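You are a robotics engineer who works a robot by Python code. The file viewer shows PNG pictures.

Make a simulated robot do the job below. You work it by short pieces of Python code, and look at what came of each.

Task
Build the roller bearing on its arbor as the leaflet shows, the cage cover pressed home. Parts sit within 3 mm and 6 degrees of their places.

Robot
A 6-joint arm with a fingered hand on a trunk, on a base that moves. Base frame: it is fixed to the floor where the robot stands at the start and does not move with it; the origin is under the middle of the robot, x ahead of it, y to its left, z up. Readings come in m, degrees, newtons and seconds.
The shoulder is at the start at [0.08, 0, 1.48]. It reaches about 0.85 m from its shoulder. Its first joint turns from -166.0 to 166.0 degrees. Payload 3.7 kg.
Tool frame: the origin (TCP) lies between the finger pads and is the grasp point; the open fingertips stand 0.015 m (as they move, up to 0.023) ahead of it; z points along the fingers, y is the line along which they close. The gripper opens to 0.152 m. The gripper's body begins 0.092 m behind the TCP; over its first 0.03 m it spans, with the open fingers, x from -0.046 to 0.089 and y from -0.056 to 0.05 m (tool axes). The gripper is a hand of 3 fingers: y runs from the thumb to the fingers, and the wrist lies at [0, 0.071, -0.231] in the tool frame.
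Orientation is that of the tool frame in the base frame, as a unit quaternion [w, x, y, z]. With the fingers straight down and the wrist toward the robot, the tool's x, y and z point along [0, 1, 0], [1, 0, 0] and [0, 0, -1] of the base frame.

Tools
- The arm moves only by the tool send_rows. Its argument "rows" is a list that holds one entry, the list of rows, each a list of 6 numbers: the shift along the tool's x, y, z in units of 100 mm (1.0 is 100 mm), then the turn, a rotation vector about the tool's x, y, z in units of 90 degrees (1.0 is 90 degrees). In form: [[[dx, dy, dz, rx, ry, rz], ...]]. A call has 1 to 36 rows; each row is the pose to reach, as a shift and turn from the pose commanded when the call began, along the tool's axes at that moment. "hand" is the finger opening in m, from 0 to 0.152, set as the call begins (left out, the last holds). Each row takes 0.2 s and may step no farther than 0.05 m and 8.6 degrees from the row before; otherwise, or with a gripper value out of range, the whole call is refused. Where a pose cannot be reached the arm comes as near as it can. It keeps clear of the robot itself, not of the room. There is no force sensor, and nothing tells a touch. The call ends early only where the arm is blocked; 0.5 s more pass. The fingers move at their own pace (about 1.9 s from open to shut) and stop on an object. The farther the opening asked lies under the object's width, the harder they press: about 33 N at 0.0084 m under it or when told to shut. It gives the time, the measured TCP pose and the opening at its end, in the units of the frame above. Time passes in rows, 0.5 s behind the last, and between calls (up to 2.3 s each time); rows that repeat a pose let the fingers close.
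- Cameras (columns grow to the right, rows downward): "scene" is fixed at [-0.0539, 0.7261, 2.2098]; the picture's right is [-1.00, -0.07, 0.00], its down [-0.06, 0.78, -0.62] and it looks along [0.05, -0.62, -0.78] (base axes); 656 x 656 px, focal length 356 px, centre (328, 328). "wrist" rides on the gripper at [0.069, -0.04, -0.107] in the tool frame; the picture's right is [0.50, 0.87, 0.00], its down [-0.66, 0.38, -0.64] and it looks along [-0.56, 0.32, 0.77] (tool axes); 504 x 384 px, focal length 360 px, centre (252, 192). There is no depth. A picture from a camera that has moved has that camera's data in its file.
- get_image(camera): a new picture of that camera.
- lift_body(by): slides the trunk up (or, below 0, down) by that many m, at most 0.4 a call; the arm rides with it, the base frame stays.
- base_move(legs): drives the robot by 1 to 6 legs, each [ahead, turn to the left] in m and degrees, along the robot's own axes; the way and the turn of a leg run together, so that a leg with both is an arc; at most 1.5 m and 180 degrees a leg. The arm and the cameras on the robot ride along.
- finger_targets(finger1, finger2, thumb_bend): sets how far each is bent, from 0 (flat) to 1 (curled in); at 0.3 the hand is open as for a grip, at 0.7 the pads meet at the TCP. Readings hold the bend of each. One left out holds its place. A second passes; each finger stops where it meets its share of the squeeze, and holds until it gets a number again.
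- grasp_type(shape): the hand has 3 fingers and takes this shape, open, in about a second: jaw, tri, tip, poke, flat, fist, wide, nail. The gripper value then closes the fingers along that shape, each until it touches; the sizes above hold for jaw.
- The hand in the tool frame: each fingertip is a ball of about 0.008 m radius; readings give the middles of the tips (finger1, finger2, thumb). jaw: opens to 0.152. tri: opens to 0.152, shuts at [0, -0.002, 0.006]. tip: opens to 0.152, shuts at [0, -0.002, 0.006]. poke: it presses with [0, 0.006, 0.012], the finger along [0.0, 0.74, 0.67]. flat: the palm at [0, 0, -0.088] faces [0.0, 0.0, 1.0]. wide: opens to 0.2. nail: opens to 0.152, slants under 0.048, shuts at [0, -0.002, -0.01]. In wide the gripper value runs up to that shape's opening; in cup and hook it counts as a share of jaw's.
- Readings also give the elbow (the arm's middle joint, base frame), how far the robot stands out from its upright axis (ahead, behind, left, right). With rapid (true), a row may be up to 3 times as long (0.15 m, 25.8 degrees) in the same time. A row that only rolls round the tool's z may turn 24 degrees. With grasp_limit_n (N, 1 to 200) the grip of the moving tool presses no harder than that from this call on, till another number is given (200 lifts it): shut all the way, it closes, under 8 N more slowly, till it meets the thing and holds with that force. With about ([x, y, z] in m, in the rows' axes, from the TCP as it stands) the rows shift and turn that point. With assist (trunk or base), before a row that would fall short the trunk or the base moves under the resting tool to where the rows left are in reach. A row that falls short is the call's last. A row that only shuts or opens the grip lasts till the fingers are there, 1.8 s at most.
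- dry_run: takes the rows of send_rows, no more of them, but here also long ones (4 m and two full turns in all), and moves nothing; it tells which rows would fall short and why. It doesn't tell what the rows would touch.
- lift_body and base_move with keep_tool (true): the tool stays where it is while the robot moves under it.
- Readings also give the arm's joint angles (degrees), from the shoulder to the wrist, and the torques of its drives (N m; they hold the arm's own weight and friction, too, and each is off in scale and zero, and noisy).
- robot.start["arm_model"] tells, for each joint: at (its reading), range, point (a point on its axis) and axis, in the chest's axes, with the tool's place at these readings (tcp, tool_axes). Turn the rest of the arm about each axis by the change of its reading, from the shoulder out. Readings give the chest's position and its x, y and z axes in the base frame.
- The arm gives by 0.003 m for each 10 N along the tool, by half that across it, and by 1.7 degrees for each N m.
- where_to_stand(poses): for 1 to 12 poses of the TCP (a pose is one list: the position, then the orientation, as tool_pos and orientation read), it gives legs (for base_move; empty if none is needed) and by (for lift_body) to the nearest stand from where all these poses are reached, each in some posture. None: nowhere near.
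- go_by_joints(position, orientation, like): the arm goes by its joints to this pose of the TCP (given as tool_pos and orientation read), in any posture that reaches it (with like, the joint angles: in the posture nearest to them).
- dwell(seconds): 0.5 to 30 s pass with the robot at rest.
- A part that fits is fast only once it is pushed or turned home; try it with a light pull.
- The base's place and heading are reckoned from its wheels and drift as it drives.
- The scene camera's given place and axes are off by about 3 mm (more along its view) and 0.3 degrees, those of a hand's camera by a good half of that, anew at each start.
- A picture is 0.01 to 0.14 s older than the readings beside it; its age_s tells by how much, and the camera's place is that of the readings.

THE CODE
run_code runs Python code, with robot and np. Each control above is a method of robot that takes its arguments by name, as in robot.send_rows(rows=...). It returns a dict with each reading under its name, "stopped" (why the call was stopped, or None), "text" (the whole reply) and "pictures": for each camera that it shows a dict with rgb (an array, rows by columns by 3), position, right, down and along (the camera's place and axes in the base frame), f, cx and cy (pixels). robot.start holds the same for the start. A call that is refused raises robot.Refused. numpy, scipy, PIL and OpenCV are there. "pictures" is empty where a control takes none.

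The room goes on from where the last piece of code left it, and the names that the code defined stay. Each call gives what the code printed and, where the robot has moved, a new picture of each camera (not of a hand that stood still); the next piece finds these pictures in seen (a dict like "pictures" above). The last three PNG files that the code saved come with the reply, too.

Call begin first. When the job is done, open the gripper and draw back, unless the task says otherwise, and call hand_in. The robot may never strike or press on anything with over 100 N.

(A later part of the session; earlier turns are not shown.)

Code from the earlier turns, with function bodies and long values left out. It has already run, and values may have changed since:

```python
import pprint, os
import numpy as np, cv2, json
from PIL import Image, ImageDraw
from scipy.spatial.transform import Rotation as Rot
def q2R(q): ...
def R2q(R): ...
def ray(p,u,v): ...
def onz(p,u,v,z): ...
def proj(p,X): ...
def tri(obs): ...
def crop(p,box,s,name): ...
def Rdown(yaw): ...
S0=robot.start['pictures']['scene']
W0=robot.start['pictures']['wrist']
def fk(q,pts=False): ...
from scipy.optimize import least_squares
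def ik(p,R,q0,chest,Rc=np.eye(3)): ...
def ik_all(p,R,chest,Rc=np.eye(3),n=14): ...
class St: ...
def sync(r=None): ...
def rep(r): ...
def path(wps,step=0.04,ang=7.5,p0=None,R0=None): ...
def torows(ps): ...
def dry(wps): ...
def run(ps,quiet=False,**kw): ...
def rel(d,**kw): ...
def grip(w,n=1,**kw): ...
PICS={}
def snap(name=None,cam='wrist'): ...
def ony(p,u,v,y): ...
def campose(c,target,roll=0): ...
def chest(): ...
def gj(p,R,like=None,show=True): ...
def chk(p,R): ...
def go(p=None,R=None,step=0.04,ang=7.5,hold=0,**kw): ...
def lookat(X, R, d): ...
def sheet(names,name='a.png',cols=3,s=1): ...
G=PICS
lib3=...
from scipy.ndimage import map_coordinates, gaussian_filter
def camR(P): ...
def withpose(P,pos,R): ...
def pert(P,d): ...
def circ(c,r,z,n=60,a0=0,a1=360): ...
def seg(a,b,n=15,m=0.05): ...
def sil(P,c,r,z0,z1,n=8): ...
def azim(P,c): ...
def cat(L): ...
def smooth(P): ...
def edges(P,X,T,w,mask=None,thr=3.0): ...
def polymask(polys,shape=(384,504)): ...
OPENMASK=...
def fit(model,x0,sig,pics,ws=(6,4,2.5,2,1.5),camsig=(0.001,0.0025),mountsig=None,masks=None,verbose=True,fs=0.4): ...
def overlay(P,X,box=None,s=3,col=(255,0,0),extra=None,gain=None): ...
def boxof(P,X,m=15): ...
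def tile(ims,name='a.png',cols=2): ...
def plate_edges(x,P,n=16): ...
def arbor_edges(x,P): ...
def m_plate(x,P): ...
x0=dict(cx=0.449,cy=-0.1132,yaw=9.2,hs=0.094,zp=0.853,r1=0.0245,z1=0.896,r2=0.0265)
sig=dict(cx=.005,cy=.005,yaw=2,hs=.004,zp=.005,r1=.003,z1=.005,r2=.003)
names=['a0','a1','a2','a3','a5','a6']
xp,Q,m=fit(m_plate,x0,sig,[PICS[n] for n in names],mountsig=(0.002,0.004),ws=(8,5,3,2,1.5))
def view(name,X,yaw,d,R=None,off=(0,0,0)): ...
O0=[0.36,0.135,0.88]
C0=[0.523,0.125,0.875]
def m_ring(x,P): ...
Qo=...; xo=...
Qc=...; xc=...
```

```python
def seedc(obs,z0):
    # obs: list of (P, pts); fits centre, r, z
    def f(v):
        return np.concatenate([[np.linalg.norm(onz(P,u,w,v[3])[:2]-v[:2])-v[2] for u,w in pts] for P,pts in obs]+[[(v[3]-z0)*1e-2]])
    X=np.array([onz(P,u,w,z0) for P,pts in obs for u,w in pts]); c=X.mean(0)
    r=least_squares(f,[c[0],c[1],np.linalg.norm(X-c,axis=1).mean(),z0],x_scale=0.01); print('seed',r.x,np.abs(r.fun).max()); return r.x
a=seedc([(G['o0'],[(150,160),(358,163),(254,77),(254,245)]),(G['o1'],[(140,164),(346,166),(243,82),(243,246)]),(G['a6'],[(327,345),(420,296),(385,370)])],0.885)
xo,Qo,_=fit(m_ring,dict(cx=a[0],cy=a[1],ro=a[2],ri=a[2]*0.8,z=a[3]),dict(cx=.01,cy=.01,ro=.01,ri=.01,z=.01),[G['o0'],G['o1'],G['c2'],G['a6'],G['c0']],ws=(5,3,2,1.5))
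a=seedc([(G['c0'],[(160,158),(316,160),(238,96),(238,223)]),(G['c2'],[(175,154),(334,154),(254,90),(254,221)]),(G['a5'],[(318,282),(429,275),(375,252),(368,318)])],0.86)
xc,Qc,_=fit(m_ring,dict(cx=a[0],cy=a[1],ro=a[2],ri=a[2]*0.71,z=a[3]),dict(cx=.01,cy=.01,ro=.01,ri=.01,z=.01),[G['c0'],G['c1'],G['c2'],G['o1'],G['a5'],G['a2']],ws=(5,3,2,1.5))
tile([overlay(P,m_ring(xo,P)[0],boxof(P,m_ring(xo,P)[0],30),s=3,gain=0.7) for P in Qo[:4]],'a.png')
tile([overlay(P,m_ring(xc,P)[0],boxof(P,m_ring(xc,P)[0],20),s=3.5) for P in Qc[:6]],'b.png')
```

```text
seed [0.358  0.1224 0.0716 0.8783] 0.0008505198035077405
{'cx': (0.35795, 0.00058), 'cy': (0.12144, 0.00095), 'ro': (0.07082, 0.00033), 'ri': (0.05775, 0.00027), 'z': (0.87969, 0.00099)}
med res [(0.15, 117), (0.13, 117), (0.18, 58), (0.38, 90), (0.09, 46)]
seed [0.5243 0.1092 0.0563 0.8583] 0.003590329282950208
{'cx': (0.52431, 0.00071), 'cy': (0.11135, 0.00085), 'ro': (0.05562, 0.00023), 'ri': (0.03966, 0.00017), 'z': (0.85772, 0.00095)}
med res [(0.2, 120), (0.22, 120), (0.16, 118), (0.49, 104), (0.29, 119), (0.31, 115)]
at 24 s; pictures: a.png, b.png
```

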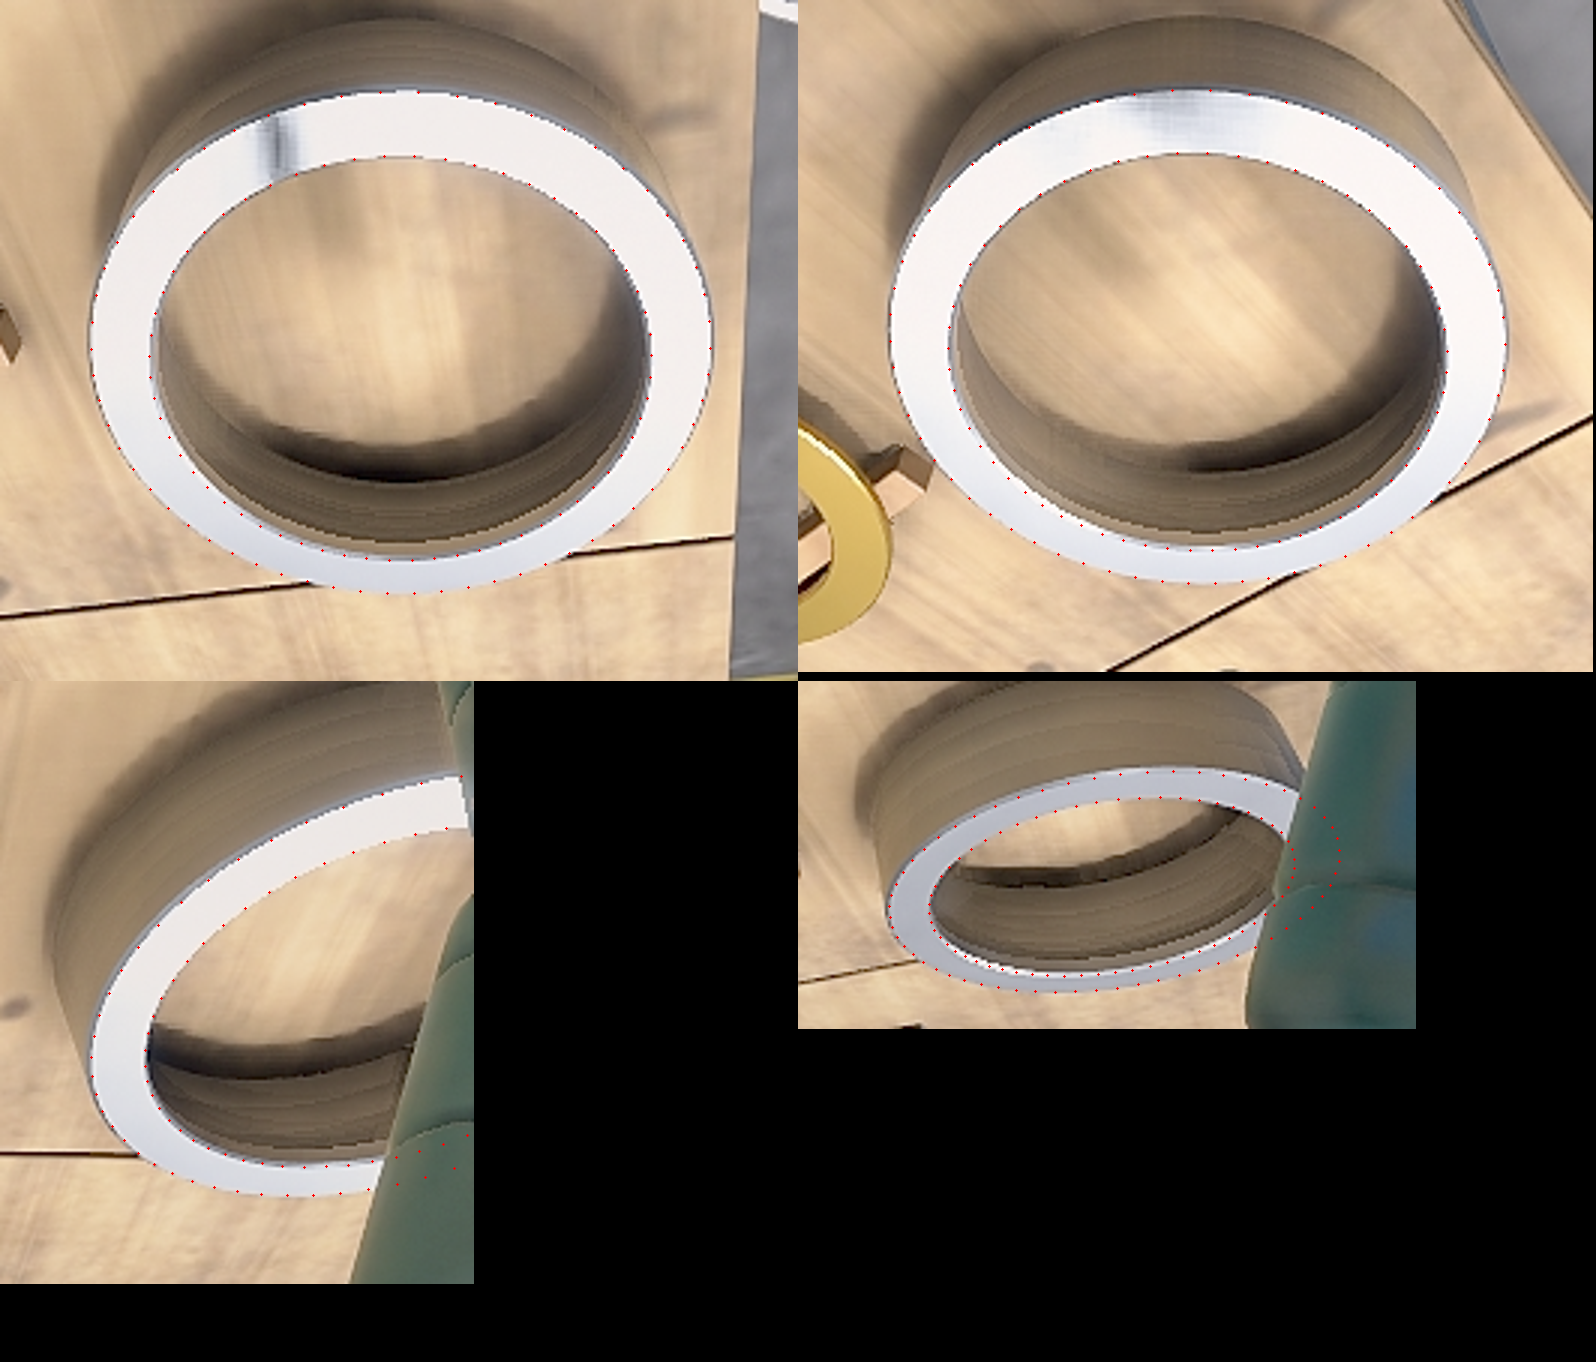

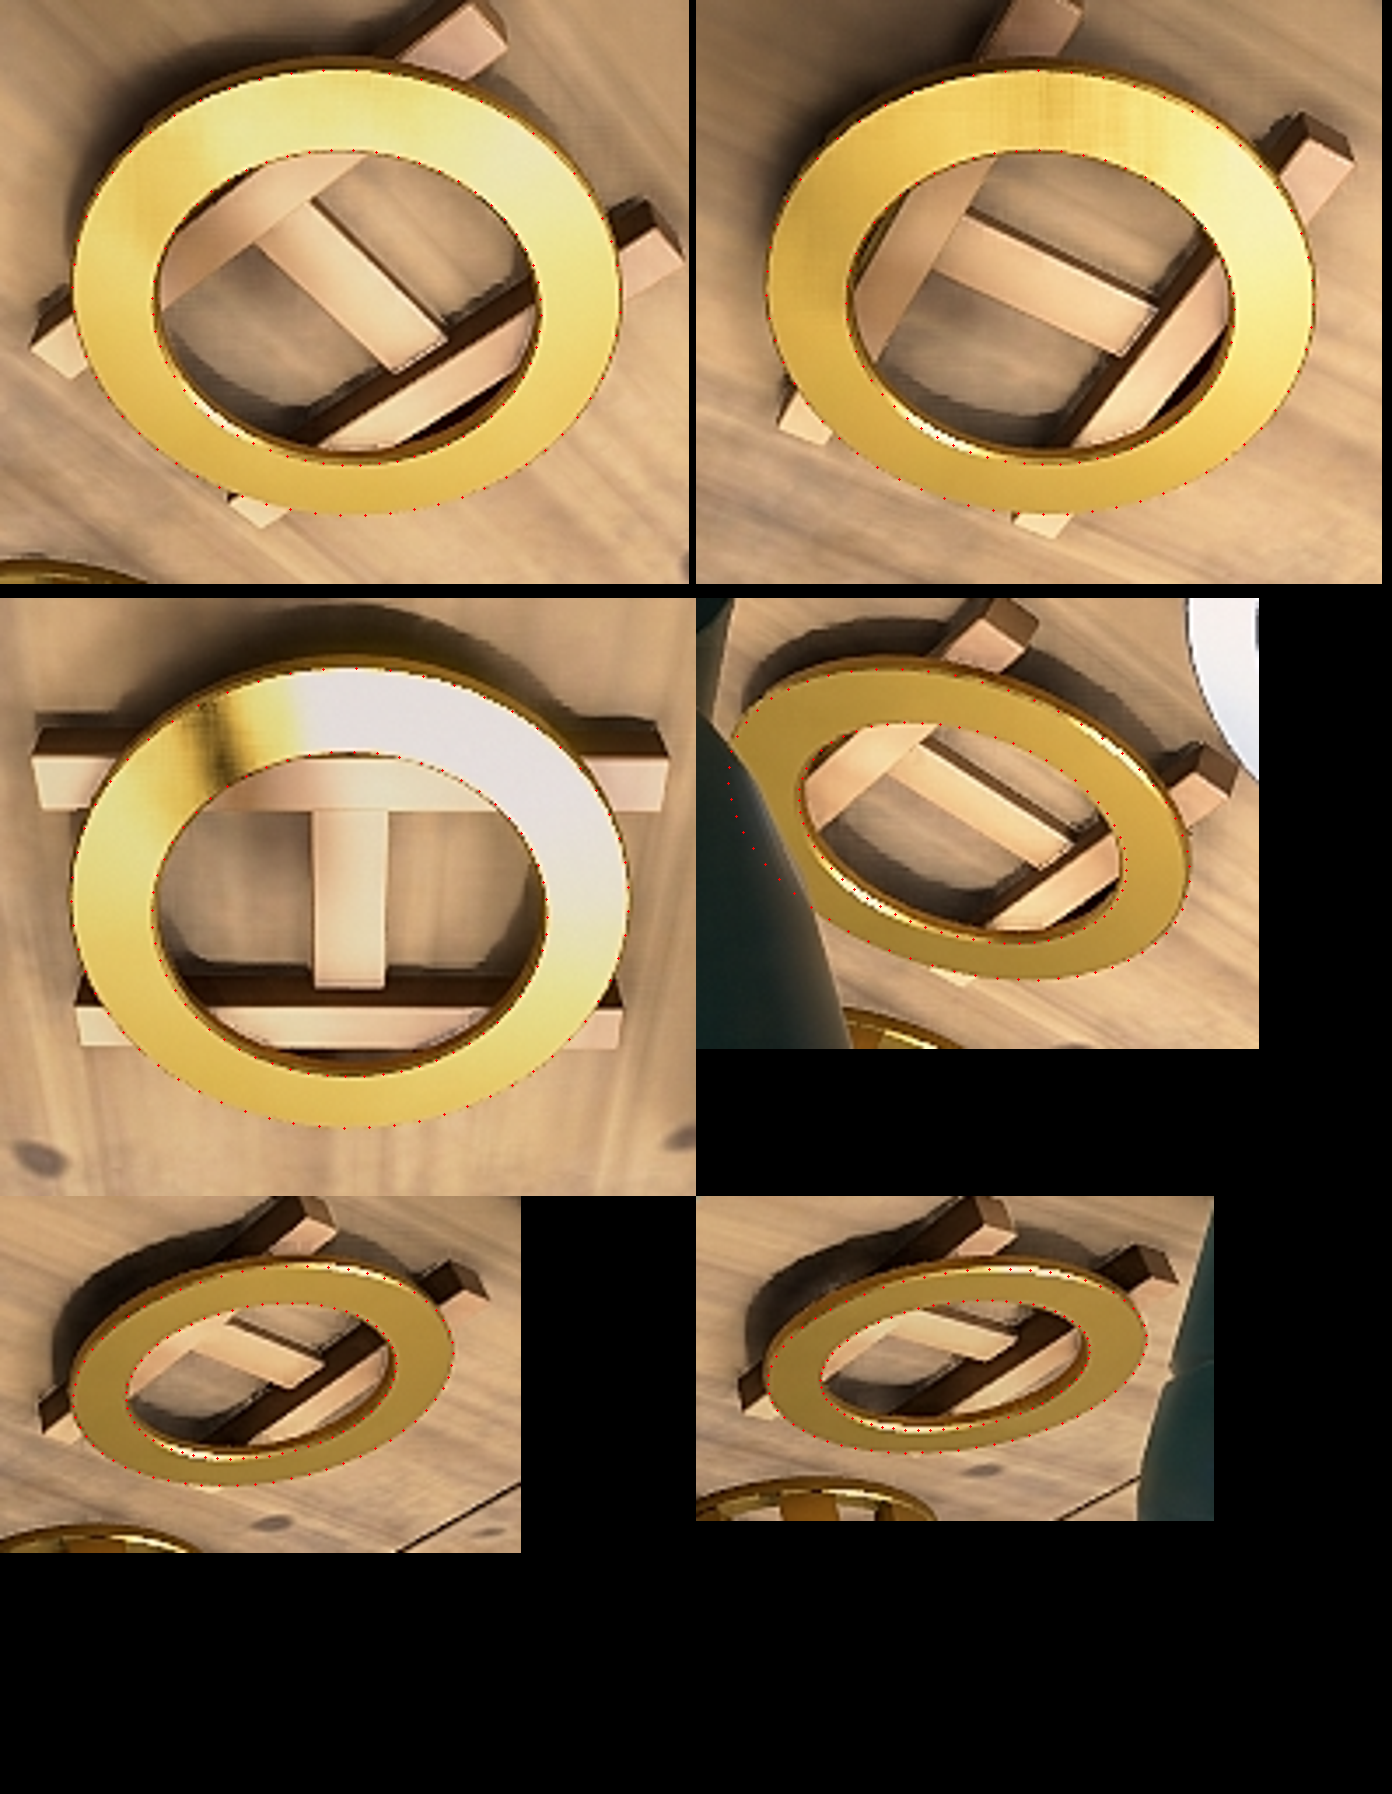

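```python
print('leaf BL',tri([(G['c0'],66,217),(G['c1'],112,252),(G['a0'],188,361),(G['a3'],393,352),(S0,163.5,404)]))
print('leaf BL/TL other',onz(S0,163.5,404,0.842),onz(S0,190.5,325.5,0.842),onz(S0,119,403.5,0.84))
print(ony(S0,96,370.5,0.10),ony(S0,138.3,287.5,-0.322))
print('inner top',tri([(G['c1'],138,752-384),(S0,119,423.5)]))
print('cage',onz(G['c1'],208,283,0.845))
for ch in (1.3,1.25,1.2,1.15,1.1):
    for tilt in (0,15,25,35):
        az=15; R=Rot.from_rotvec(np.radians(-tilt)*np.array([-np.sin(np.radians(az)),np.cos(np.radians(az)),0])).as_matrix()@Rdown(az+160)
        q,e=ik([0.80,0.20,0.87],R,[-15,40,0,50,-20,-80,-150],[0,0,ch]); print(ch,tilt,np.round(q),round(e,4))
print(robot.where_to_stand(poses=[[0.80,0.20,0.87]+R2q(Rdown(175))])['text'])
crop(S0,(220,280,400,520),5,'a.png')
```

```text
leaf BL (array([0.6861, 0.0919, 0.8428]), [array([1.2, 2.1]), array([2.1, 3.4]), array([ 0.6, -2.1]), array([-1. , -2.5]), array([-0.1, -1. ])])
leaf BL/TL other [0.6842 0.0962 0.842 ] [ 0.7037 -0.327   0.842 ] [0.8727 0.1067 0.84  ]
[0.8419 0.1    1.0948] [ 0.8563 -0.322   1.0993]
inner top (array([0.8186, 0.2008, 0.8689]), [array([ 3. , -1.8]), array([-0.5, -0.8])])
cage [0.6612 0.1835 0.845 ]
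1.3 0 [ -17.   65.    0.   13.  -26.  -29. -140.] 0.0759
1.3 15 [ -17.   62.    0.   13.  -41.  -21. -125.] 0.046
1.3 25 [ -18.   60.    0.   13.  -63.  -16. -101.] 0.03
1.3 35 [ -18.   57.    0.   13. -103.  -15.  -60.] 0.019
1.25 0 [ -17.   69.    0.   13.  -23.  -35. -144.] 0.0646
1.25 15 [ -18.   67.    0.   13.  -33.  -26. -133.] 0.0322
1.25 25 [ -18.   65.    0.   13.  -48.  -20. -117.] 0.0136
1.25 35 [-18.  59.   0.  19. -70. -17. -94.] 0.0
1.2 0 [ -17.   74.    0.   13.  -21.  -40. -147.] 0.0566
1.2 15 [ -18.   72.    0.   13.  -28.  -31. -139.] 0.0221
1.2 25 [ -18.   70.    0.   13.  -38.  -25. -127.] 0.0014
1.2 35 [ -18.   54.    0.   42.  -36.  -27. -131.] 0.0
1.15 0 [ -17.   78.    0.   13.  -19.  -45. -150.] 0.0516
1.15 15 [ -18.   77.    0.   13.  -25.  -37. -143.] 0.0156
1.15 25 [ -18.   66.    0.   33.  -25.  -39. -143.] 0.0
1.15 35 [ -18.   55.    0.   51.  -27.  -36. -141.] 0.0
1.1 0 [ -17.   83.    0.   13.  -18.  -49. -152.] 0.0494
1.1 15 [ -18.   81.    0.   13.  -22.  -42. -146.] 0.0123
1.1 25 [ -18.   68.    0.   39.  -21.  -46. -148.] 0.0
1.1 35 [ -18.   58.    0.   56.  -23.  -43. -146.] 0.0
legs: None
by: None
at 24 s; pictures: scene, wrist, a.png
```

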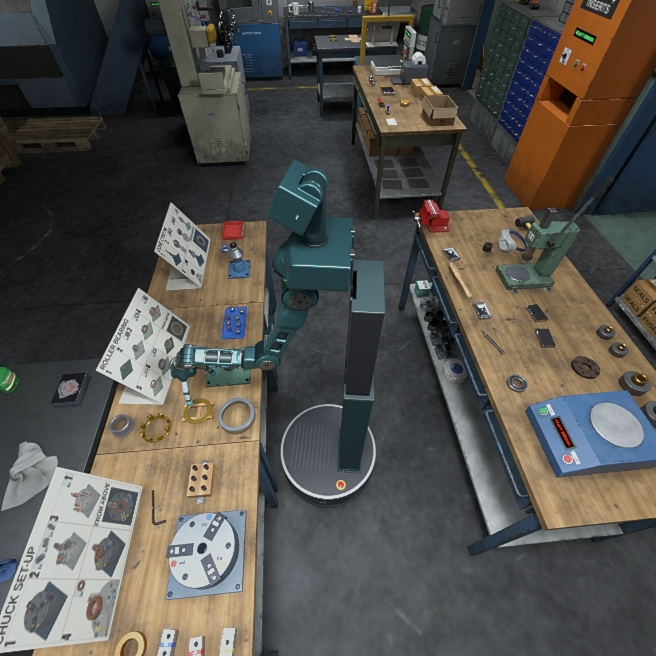

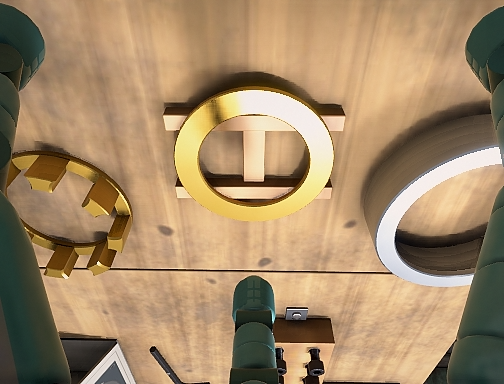

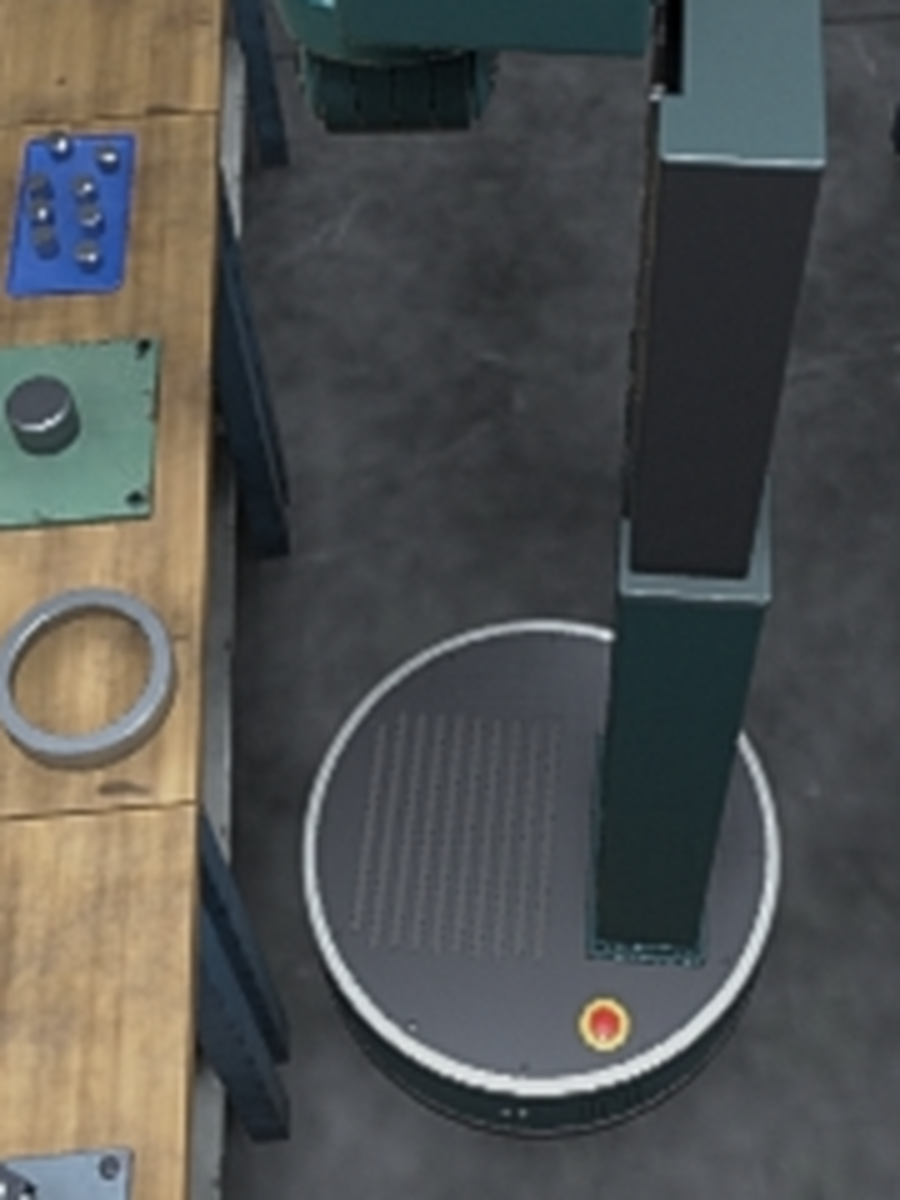

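```python
print('legs S',onz(S0,277.5,507.5,0),onz(S0,277.5,492,0),onz(S0,277.5,391,0),onz(S0,277.5,381,0),onz(S0,277,313,0))
print('legs W',onz(W0,261,178,0),onz(W0,272,180,0),onz(W0,338,25,0),onz(W0,352,3,0))
for z in (0.1,0.15,0.2,0.25,0.3,0.35):
    print(z,'shelf W',onz(W0,276,231,z),onz(W0,358,78,z),'S',onz(S0,267,410,z),onz(S0,266.7,450,z),onz(S0,268.5,305,z),' base rim',onz(S0,280.8,452,z),onz(S0,376,452,z))
print('edge',onz(S0,259,440,0.84),onz(S0,263.7,302,0.84),onz(G['o0'],365,226,0.84),onz(G['o0'],373,10,0.84))
crop(S0,(250,290,310,520),5,'a.png')
```

```text
legs S [0.2648 0.2862 0.    ] [0.278  0.2049 0.    ] [ 0.3838 -0.4459  0.    ] [ 0.3966 -0.5246  0.    ] [ 0.5035 -1.1563  0.    ]
legs W [ 0.5029 -1.1852  0.    ] [ 0.5477 -1.1714  0.    ] [ 0.403  -0.5588  0.    ] [ 0.4002 -0.49    0.    ]
0.1 shelf W [ 0.6643 -1.3337  0.1   ] [ 0.5201 -0.6368  0.1   ] S [ 0.4091 -0.253   0.1   ] [0.3647 0.0016 0.1   ] [ 0.5596 -1.1499  0.1   ]  base rim [0.2792 0.0073 0.1   ] [-0.2835 -0.0339  0.1   ]
0.15 shelf W [ 0.6341 -1.2909  0.15  ] [ 0.4967 -0.6264  0.15  ] S [ 0.3981 -0.2298  0.15  ] [0.3548 0.0187 0.15  ] [ 0.5451 -1.1054  0.15  ]  base rim [0.2713 0.0243 0.15  ] [-0.2781 -0.0159  0.15  ]
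0.2 shelf W [ 0.6039 -1.248   0.2   ] [ 0.4732 -0.616   0.2   ] S [ 0.3871 -0.2065  0.2   ] [0.3449 0.0359 0.2   ] [ 0.5305 -1.061   0.2   ]  base rim [0.2635 0.0413 0.2   ] [-0.2726  0.0021  0.2   ]
0.25 shelf W [ 0.5737 -1.2052  0.25  ] [ 0.4497 -0.6057  0.25  ] S [ 0.3762 -0.1833  0.25  ] [0.335  0.0531 0.25  ] [ 0.516  -1.0165  0.25  ]  base rim [0.2556 0.0584 0.25  ] [-0.2672  0.0201  0.25  ]
0.3 shelf W [ 0.5436 -1.1624  0.3   ] [ 0.4263 -0.5953  0.3   ] S [ 0.3652 -0.1601  0.3   ] [0.3251 0.0703 0.3   ] [ 0.5015 -0.9721  0.3   ]  base rim [0.2477 0.0754 0.3   ] [-0.2618  0.0381  0.3   ]
0.35 shelf W [ 0.5134 -1.1196  0.35  ] [ 0.4028 -0.5849  0.35  ] S [ 0.3542 -0.1369  0.35  ] [0.3151 0.0874 0.35  ] [ 0.4869 -0.9276  0.35  ]  base rim [0.2398 0.0924 0.35  ] [-0.2563  0.0561  0.35  ]
edge [0.2552 0.2188 0.84  ] [ 0.3731 -0.511   0.84  ] [0.2534 0.2103 0.84  ] [0.2848 0.0243 0.84  ]
at 24 s; pictures: a.png
```

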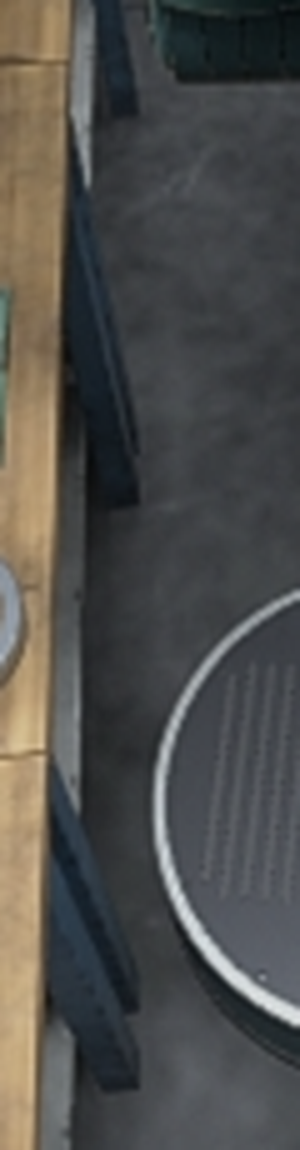

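```python
print('estop',tri([(G['o0'],459,25),(S0,340.7,484.5)]))
for z in (0.12,0.15,0.18,0.21):
    print(z,[np.linalg.norm(onz(G['o0'],u,v,z)[:2]).round(3) for u,v in((378,48),(415,56),(460,46))],[np.linalg.norm(onz(S0,u,v,z)[:2]).round(3) for u,v in((328,404),(328,499),(280.8,452),(376,452))])
go([0.55,0.12,0.96],Rdown(160))
r=robot.lift_body(by=-0.2,keep_tool=True); rep(r); print(r['chest position'],r['elbow'])
```

```text
estop (array([-0.0857,  0.1975,  0.2413]), [array([-2.4,  1.6]), array([ 0.7, -0.7])])
0.12 [np.float64(0.284), np.float64(0.31), np.float64(0.329)] [np.float64(0.314), np.float64(0.249), np.float64(0.276), np.float64(0.283)]
0.15 [np.float64(0.276), np.float64(0.298), np.float64(0.312)] [np.float64(0.299), np.float64(0.256), np.float64(0.272), np.float64(0.279)]
0.18 [np.float64(0.268), np.float64(0.285), np.float64(0.295)] [np.float64(0.284), np.float64(0.263), np.float64(0.269), np.float64(0.275)]
0.21 [np.float64(0.261), np.float64(0.273), np.float64(0.279)] [np.float64(0.269), np.float64(0.27), np.float64(0.266), np.float64(0.272)]
t 25.2 pos [0.5481 0.1203 0.9591] err mm [-1.9  0.3 -0.9] rot err [-0.2   0.28 -0.04] open 0.152 q [-19.8, 23.0, 0.0, 76.8, -26.3, -69.4, -137.6]  
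t 28.7 pos [0.5493 0.1202 0.9595] err mm [-0.7  0.2 -0.5] rot err [-0.13  0.19 -0.04] open 0.152 q [-19.8, 35.1, 0.0, 102.1, -25.2, -103.1, -153.6]  
[-0.0014, 0.0006, 1.2809] [0.2895, 0.0748, 1.0221]
at 29 s; pictures: scene, wrist
```

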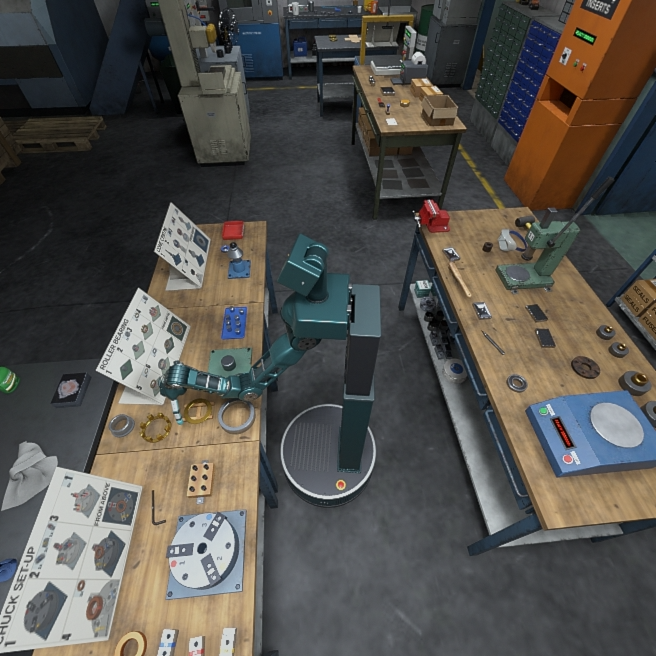

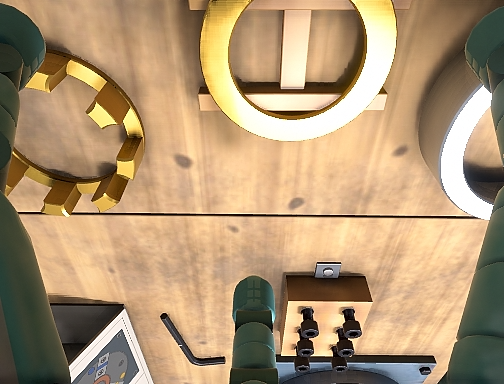

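```python
def tiltR(yaw,tilt,az):
    return Rot.from_rotvec(np.radians(-tilt)*np.array([-np.sin(np.radians(az)),np.cos(np.radians(az)),0])).as_matrix()@Rdown(yaw)
K0=np.array([0.661,0.184,0.855])
for nm,R,d,off in (('k0',Rdown(160),0.245,(-0.02,0.02,0)),('k1',tiltR(135,12,15),0.22,(0,0.0,0)),):
    p=lookat(K0,R,d)+off; print(p)
    if chk(p,R): go(p,R,hold=2); snap(nm)
R=tiltR(120,25,15);p=np.array([0.69,0.175,0.945])
if chk(p,R): go(p,R,hold=2); snap('k2')
sheet([n for n in PICS if n[0]=='k'],cols=2,s=1.6)
```

```text
[0.6538 0.1262 0.9356]
chk [0.654 0.126 0.936] [ -16.   49.    0.   67.  -23.  -83. -148.] 0.0
t 29.7 pos [0.6532 0.126  0.9346] err mm [-0.6 -0.2 -1. ] rot err [-0.2   0.28 -0.11] open 0.152 q [-16.6, 48.7, 0.0, 67.2, -22.8, -83.0, -147.4]  
[0.6322 0.1205 0.9084]
chk [0.632 0.12  0.908] [ -19.   38.    0.   81.  -36.  -87. -121.] 0.0
t 31.1 pos [0.6327 0.1199 0.9077] err mm [ 0.5 -0.6 -0.7] rot err [-0.09 -0.21  0.07] open 0.152 q [-19.2, 37.5, 0.0, 80.9, -36.4, -86.6, -120.4]  
chk [0.69  0.175 0.945] [-24.  47.   0.  67. -43. -84. -95.] 0.0
t 32.3 pos [0.6903 0.1746 0.9427] err mm [ 0.3 -0.4 -2.3] rot err [ 0.    0.05 -0.07] open 0.152 q [-23.8, 46.7, 0.0, 66.6, -43.7, -84.5, -94.3]
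at 32 s; pictures: scene, wrist, a.png
```

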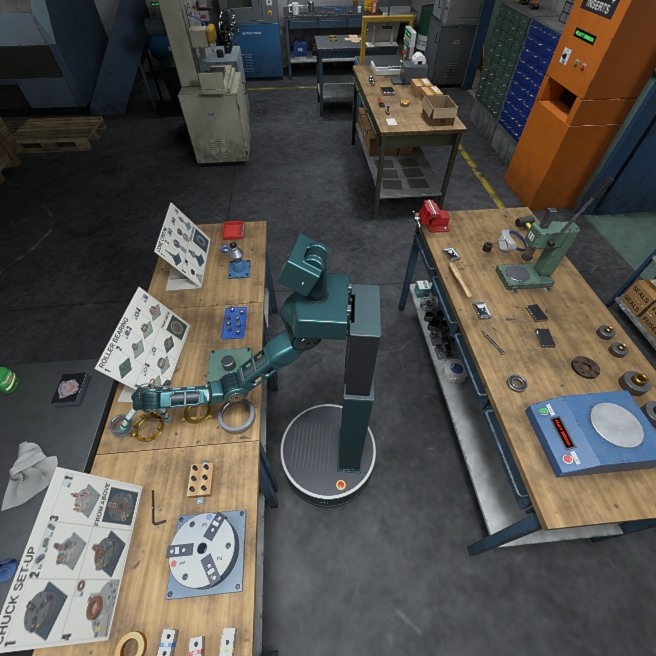

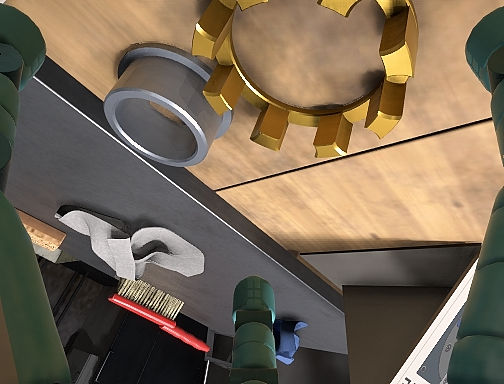

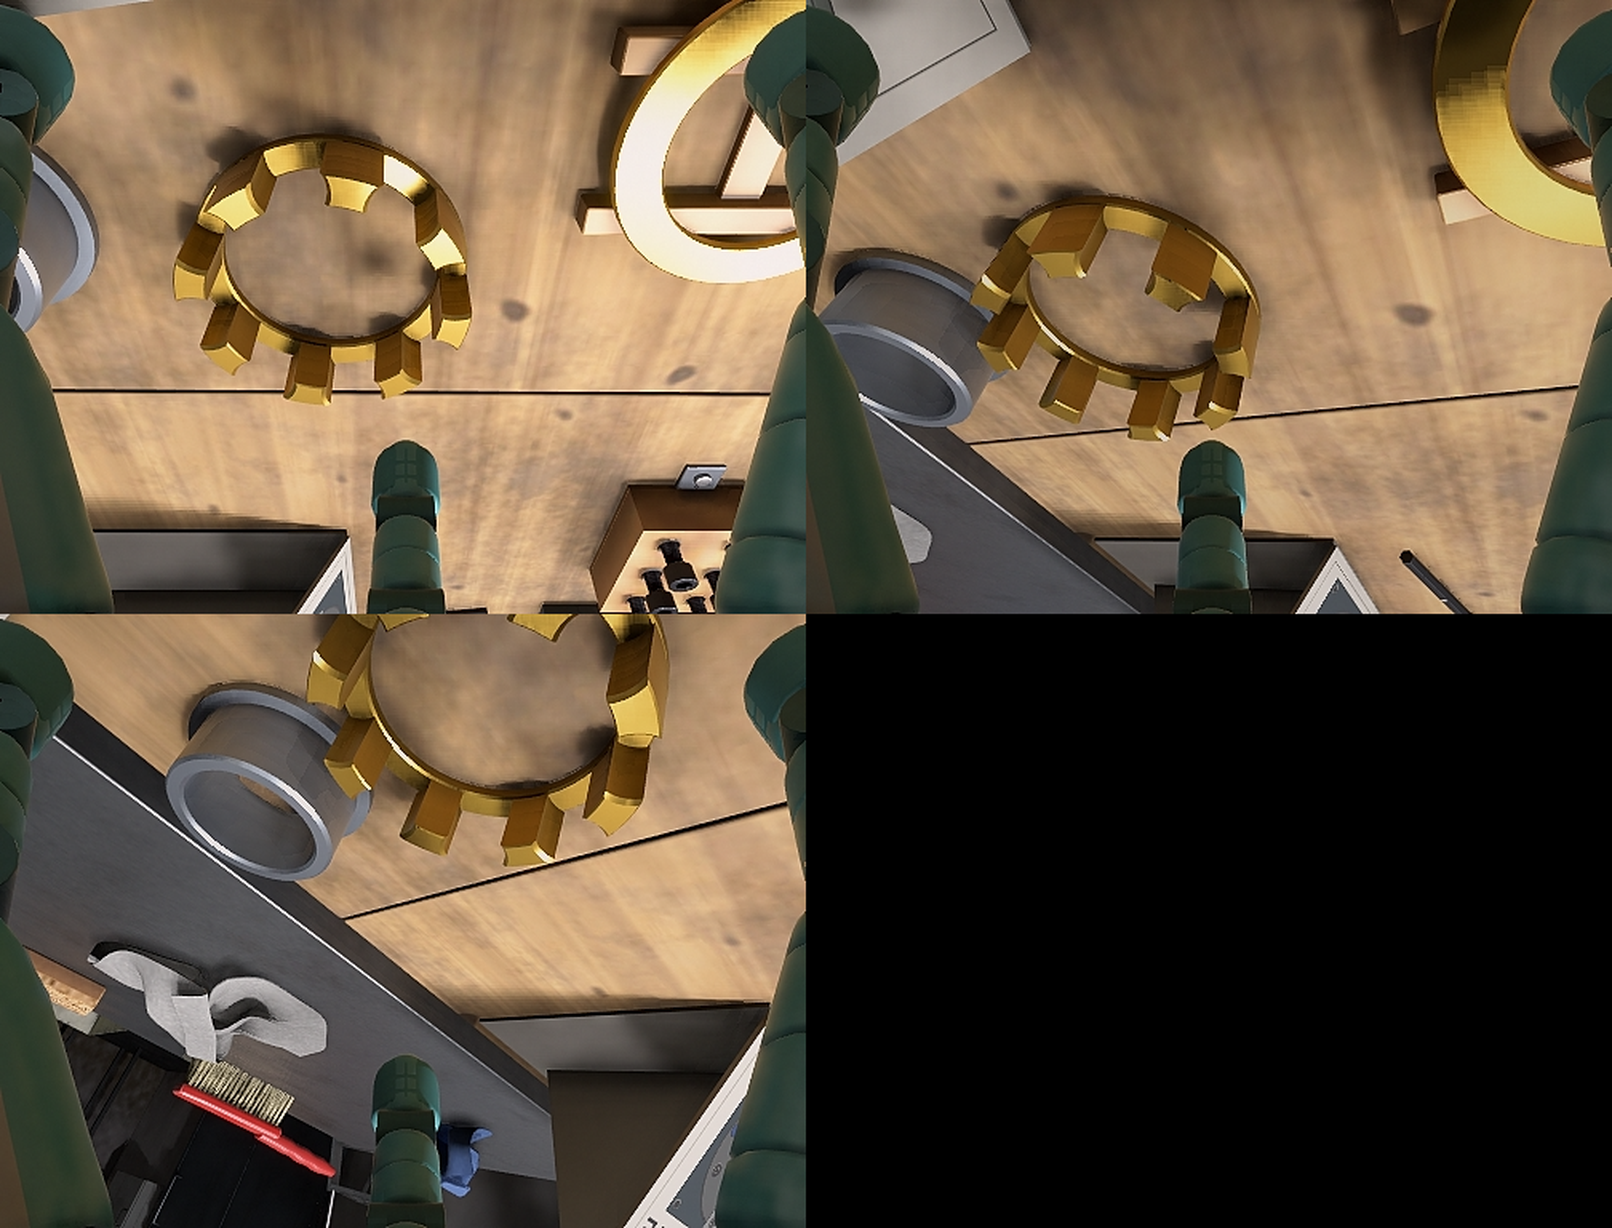

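```python
S1=seen['scene']
a=crop(S0,(85,275,205,415),6,'x.png');b=crop(S1,(85,275,205,415),6,'x.png')
tile([a,b],'a.png')
print('leaf corner k1',onz(G['k1'],(1031-806)/1.6,50/1.6,0.842))
os.remove('x.png')
```

```text
leaf corner k1 [0.6919 0.0846 0.842 ]
at 32 s; pictures: a.png
```

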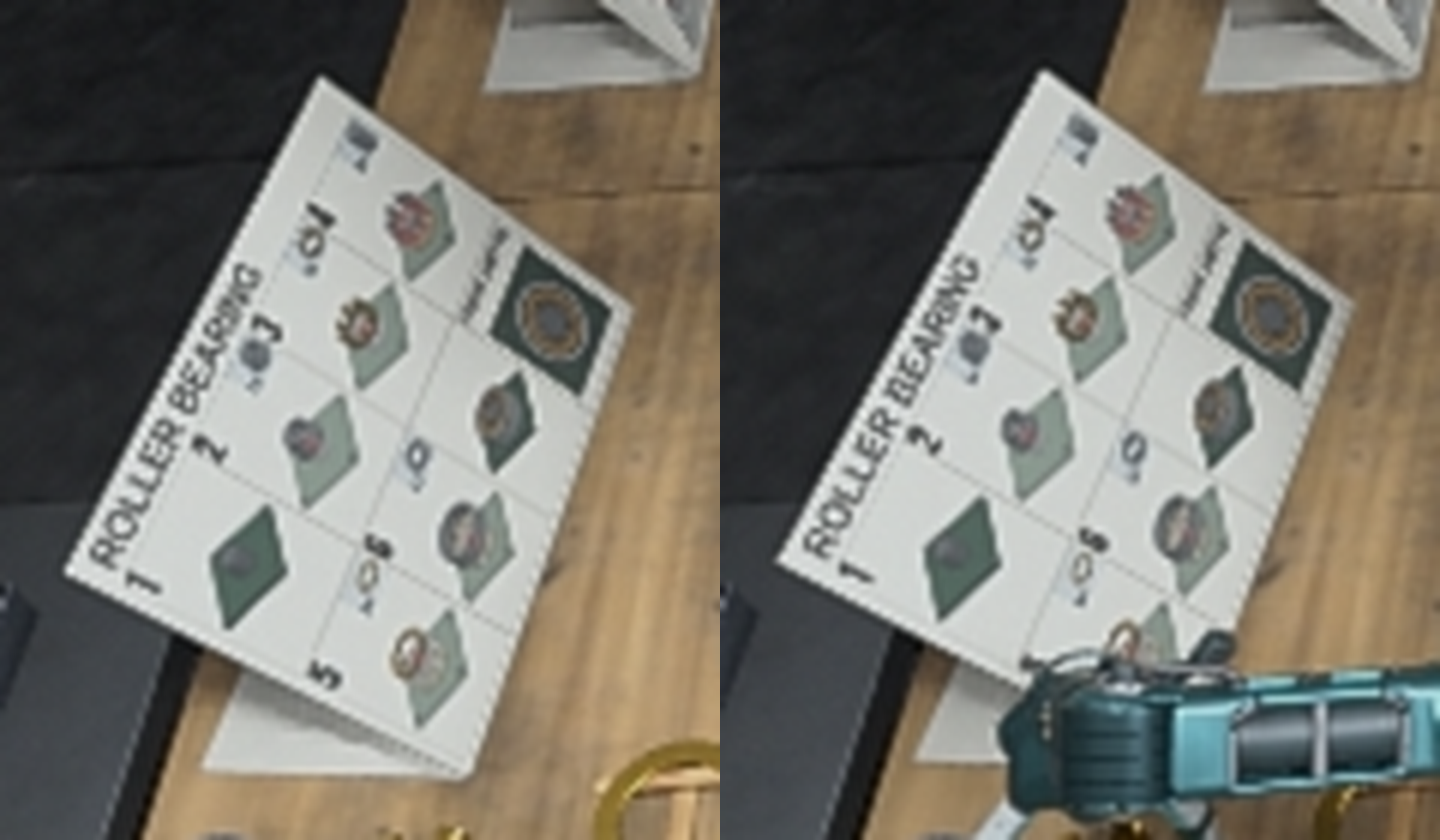

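```python
print(onz(S1,85+(1352-720)/6,275+298/6,0.842),onz(S1,85+(917-720)/6,275+760/6,0.84),ony(S1,85+(776-720)/6,275+562/6,0.092))
k=1/1.6
a=seedc([(G['k2'],[(108,108),(130,94),(198,140),(180,162),(125,140),(165,103)]),(G['c1'],[(110,368),(165,368),(138,354),(138,382)]),(G['k1'],[((880-806)*k,328*k),((965-806)*k,395*k),((930-806)*k,421*k),((935-806)*k,352*k)])],0.88)
def m_inner(x,P):
    c=np.array([x['cx'],x['cy']]); az=azim(P,c)
    return cat([circ(c,x['ro'],x['z'],40),circ(c,x['ri'],x['z'],40),sil(P,c,x['rw'],x['zf']+0.005,x['z']-0.003,5),circ(c,x['rf'],x['zf'],24,az-110,az+110),circ(c,x['rw'],x['zf'],16,az-70,az+70)])
xi0=dict(cx=a[0],cy=a[1],z=a[3],ro=a[2],ri=0.031,rw=0.037,rf=0.042,zf=0.846)
tile([overlay(P,m_inner(xi0,P)[0],boxof(P,m_inner(xi0,P)[0],15),s=5) for P in (G['k2'],G['k1'],G['c1'],G['k0'])],'a.png')
```

```text
[ 0.7062 -0.3322  0.842 ] [0.8813 0.0988 0.84  ] [0.8529 0.092  1.0933]
seed [0.8101 0.1936 0.0345 0.8765] 0.0040264384034834
at 32 s; pictures: a.png
```

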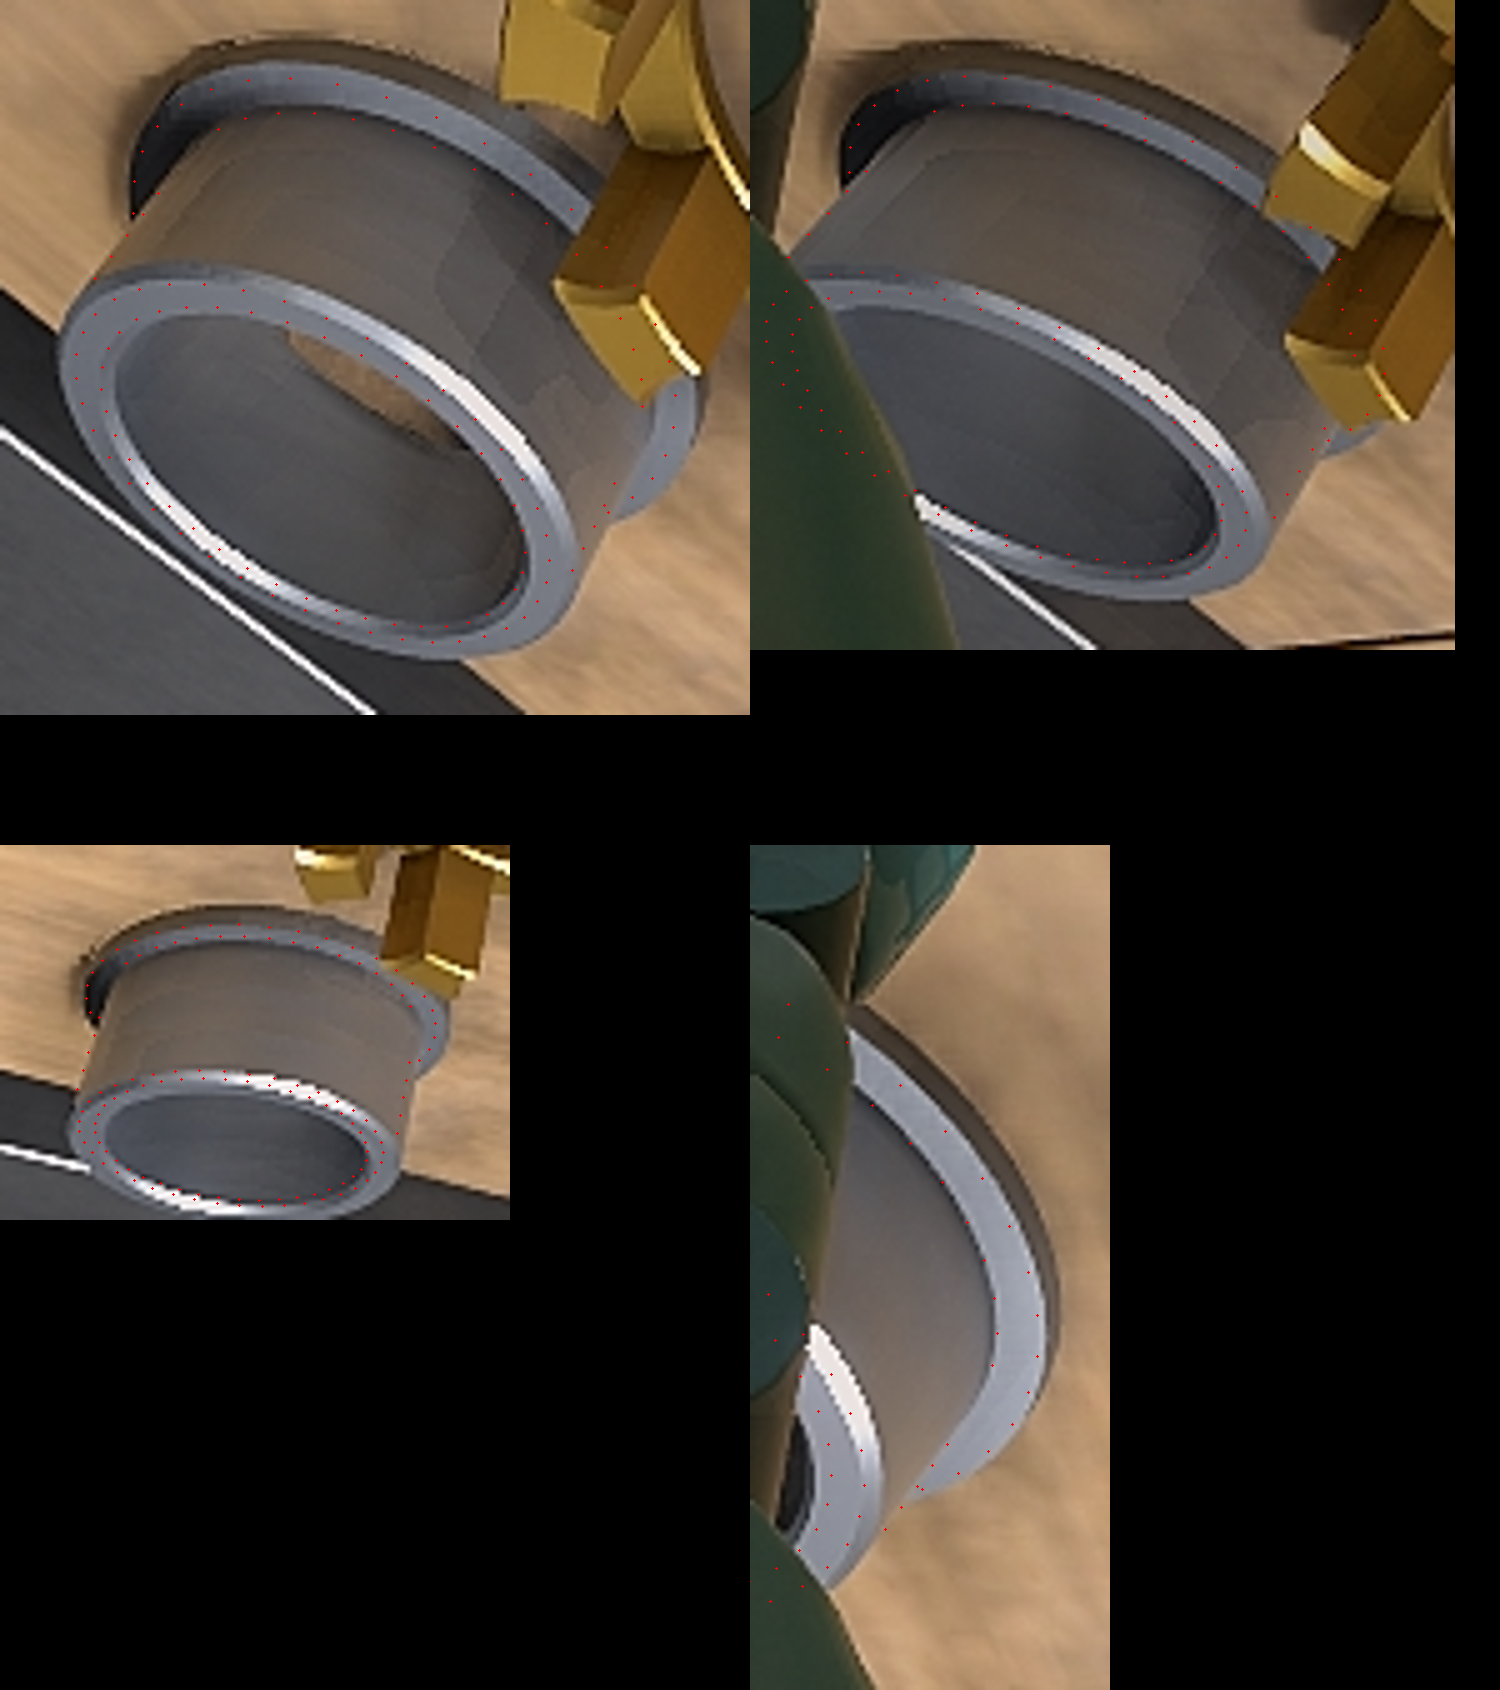

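```python
def m_inner(x,P):
    c=np.array([x['cx'],x['cy']]); az=azim(P,c)
    return cat([circ(c,x['ro'],x['z'],20,az+100,az+260),circ(c,x['ri'],x['z'],20,az-70,az+70),sil(P,c,x['rw'],x['zf']+0.008,x['z']-0.003,6),circ(c,x['rf'],x['zf'],24,az-110,az+110),circ(c,x['rw'],x['zf'],16,az-70,az+70)])
xi0=dict(cx=.811,cy=.194,z=.878,ro=.0365,ri=0.0305,rw=0.038,rf=0.0435,zf=0.845)
xi,Qi,_=fit(m_inner,xi0,dict(cx=.004,cy=.004,z=.004,ro=.002,ri=.002,rw=.002,rf=.002,zf=.002),[G['k2'],G['k1'],G['c1'],G['k0']],ws=(3,2,1.5))
tile([overlay(P,m_inner(xi,P)[0],boxof(P,m_inner(xi,P)[0],15),s=4) for P in Qi[:3]],'a.png',3)
crop(G['k0'],(95,70,310,270),6,'b.png')
crop(G['k2'],(180,0,430,170),6,'c.png')
```

```text
{'cx': (0.81083, 0.00137), 'cy': (0.19431, 0.00101), 'z': (0.87804, 0.00099), 'ro': (0.03709, 0.00044), 'ri': (0.03118, 0.00038), 'rw': (0.03802, 0.00024), 'rf': (0.04414, 0.00028), 'zf': (0.84552, 0.00111)}
med res [(0.12, 86), (0.13, 68), (0.14, 80), (0.1, 25)]
at 32 s; pictures: a.png, b.png, c.png
```

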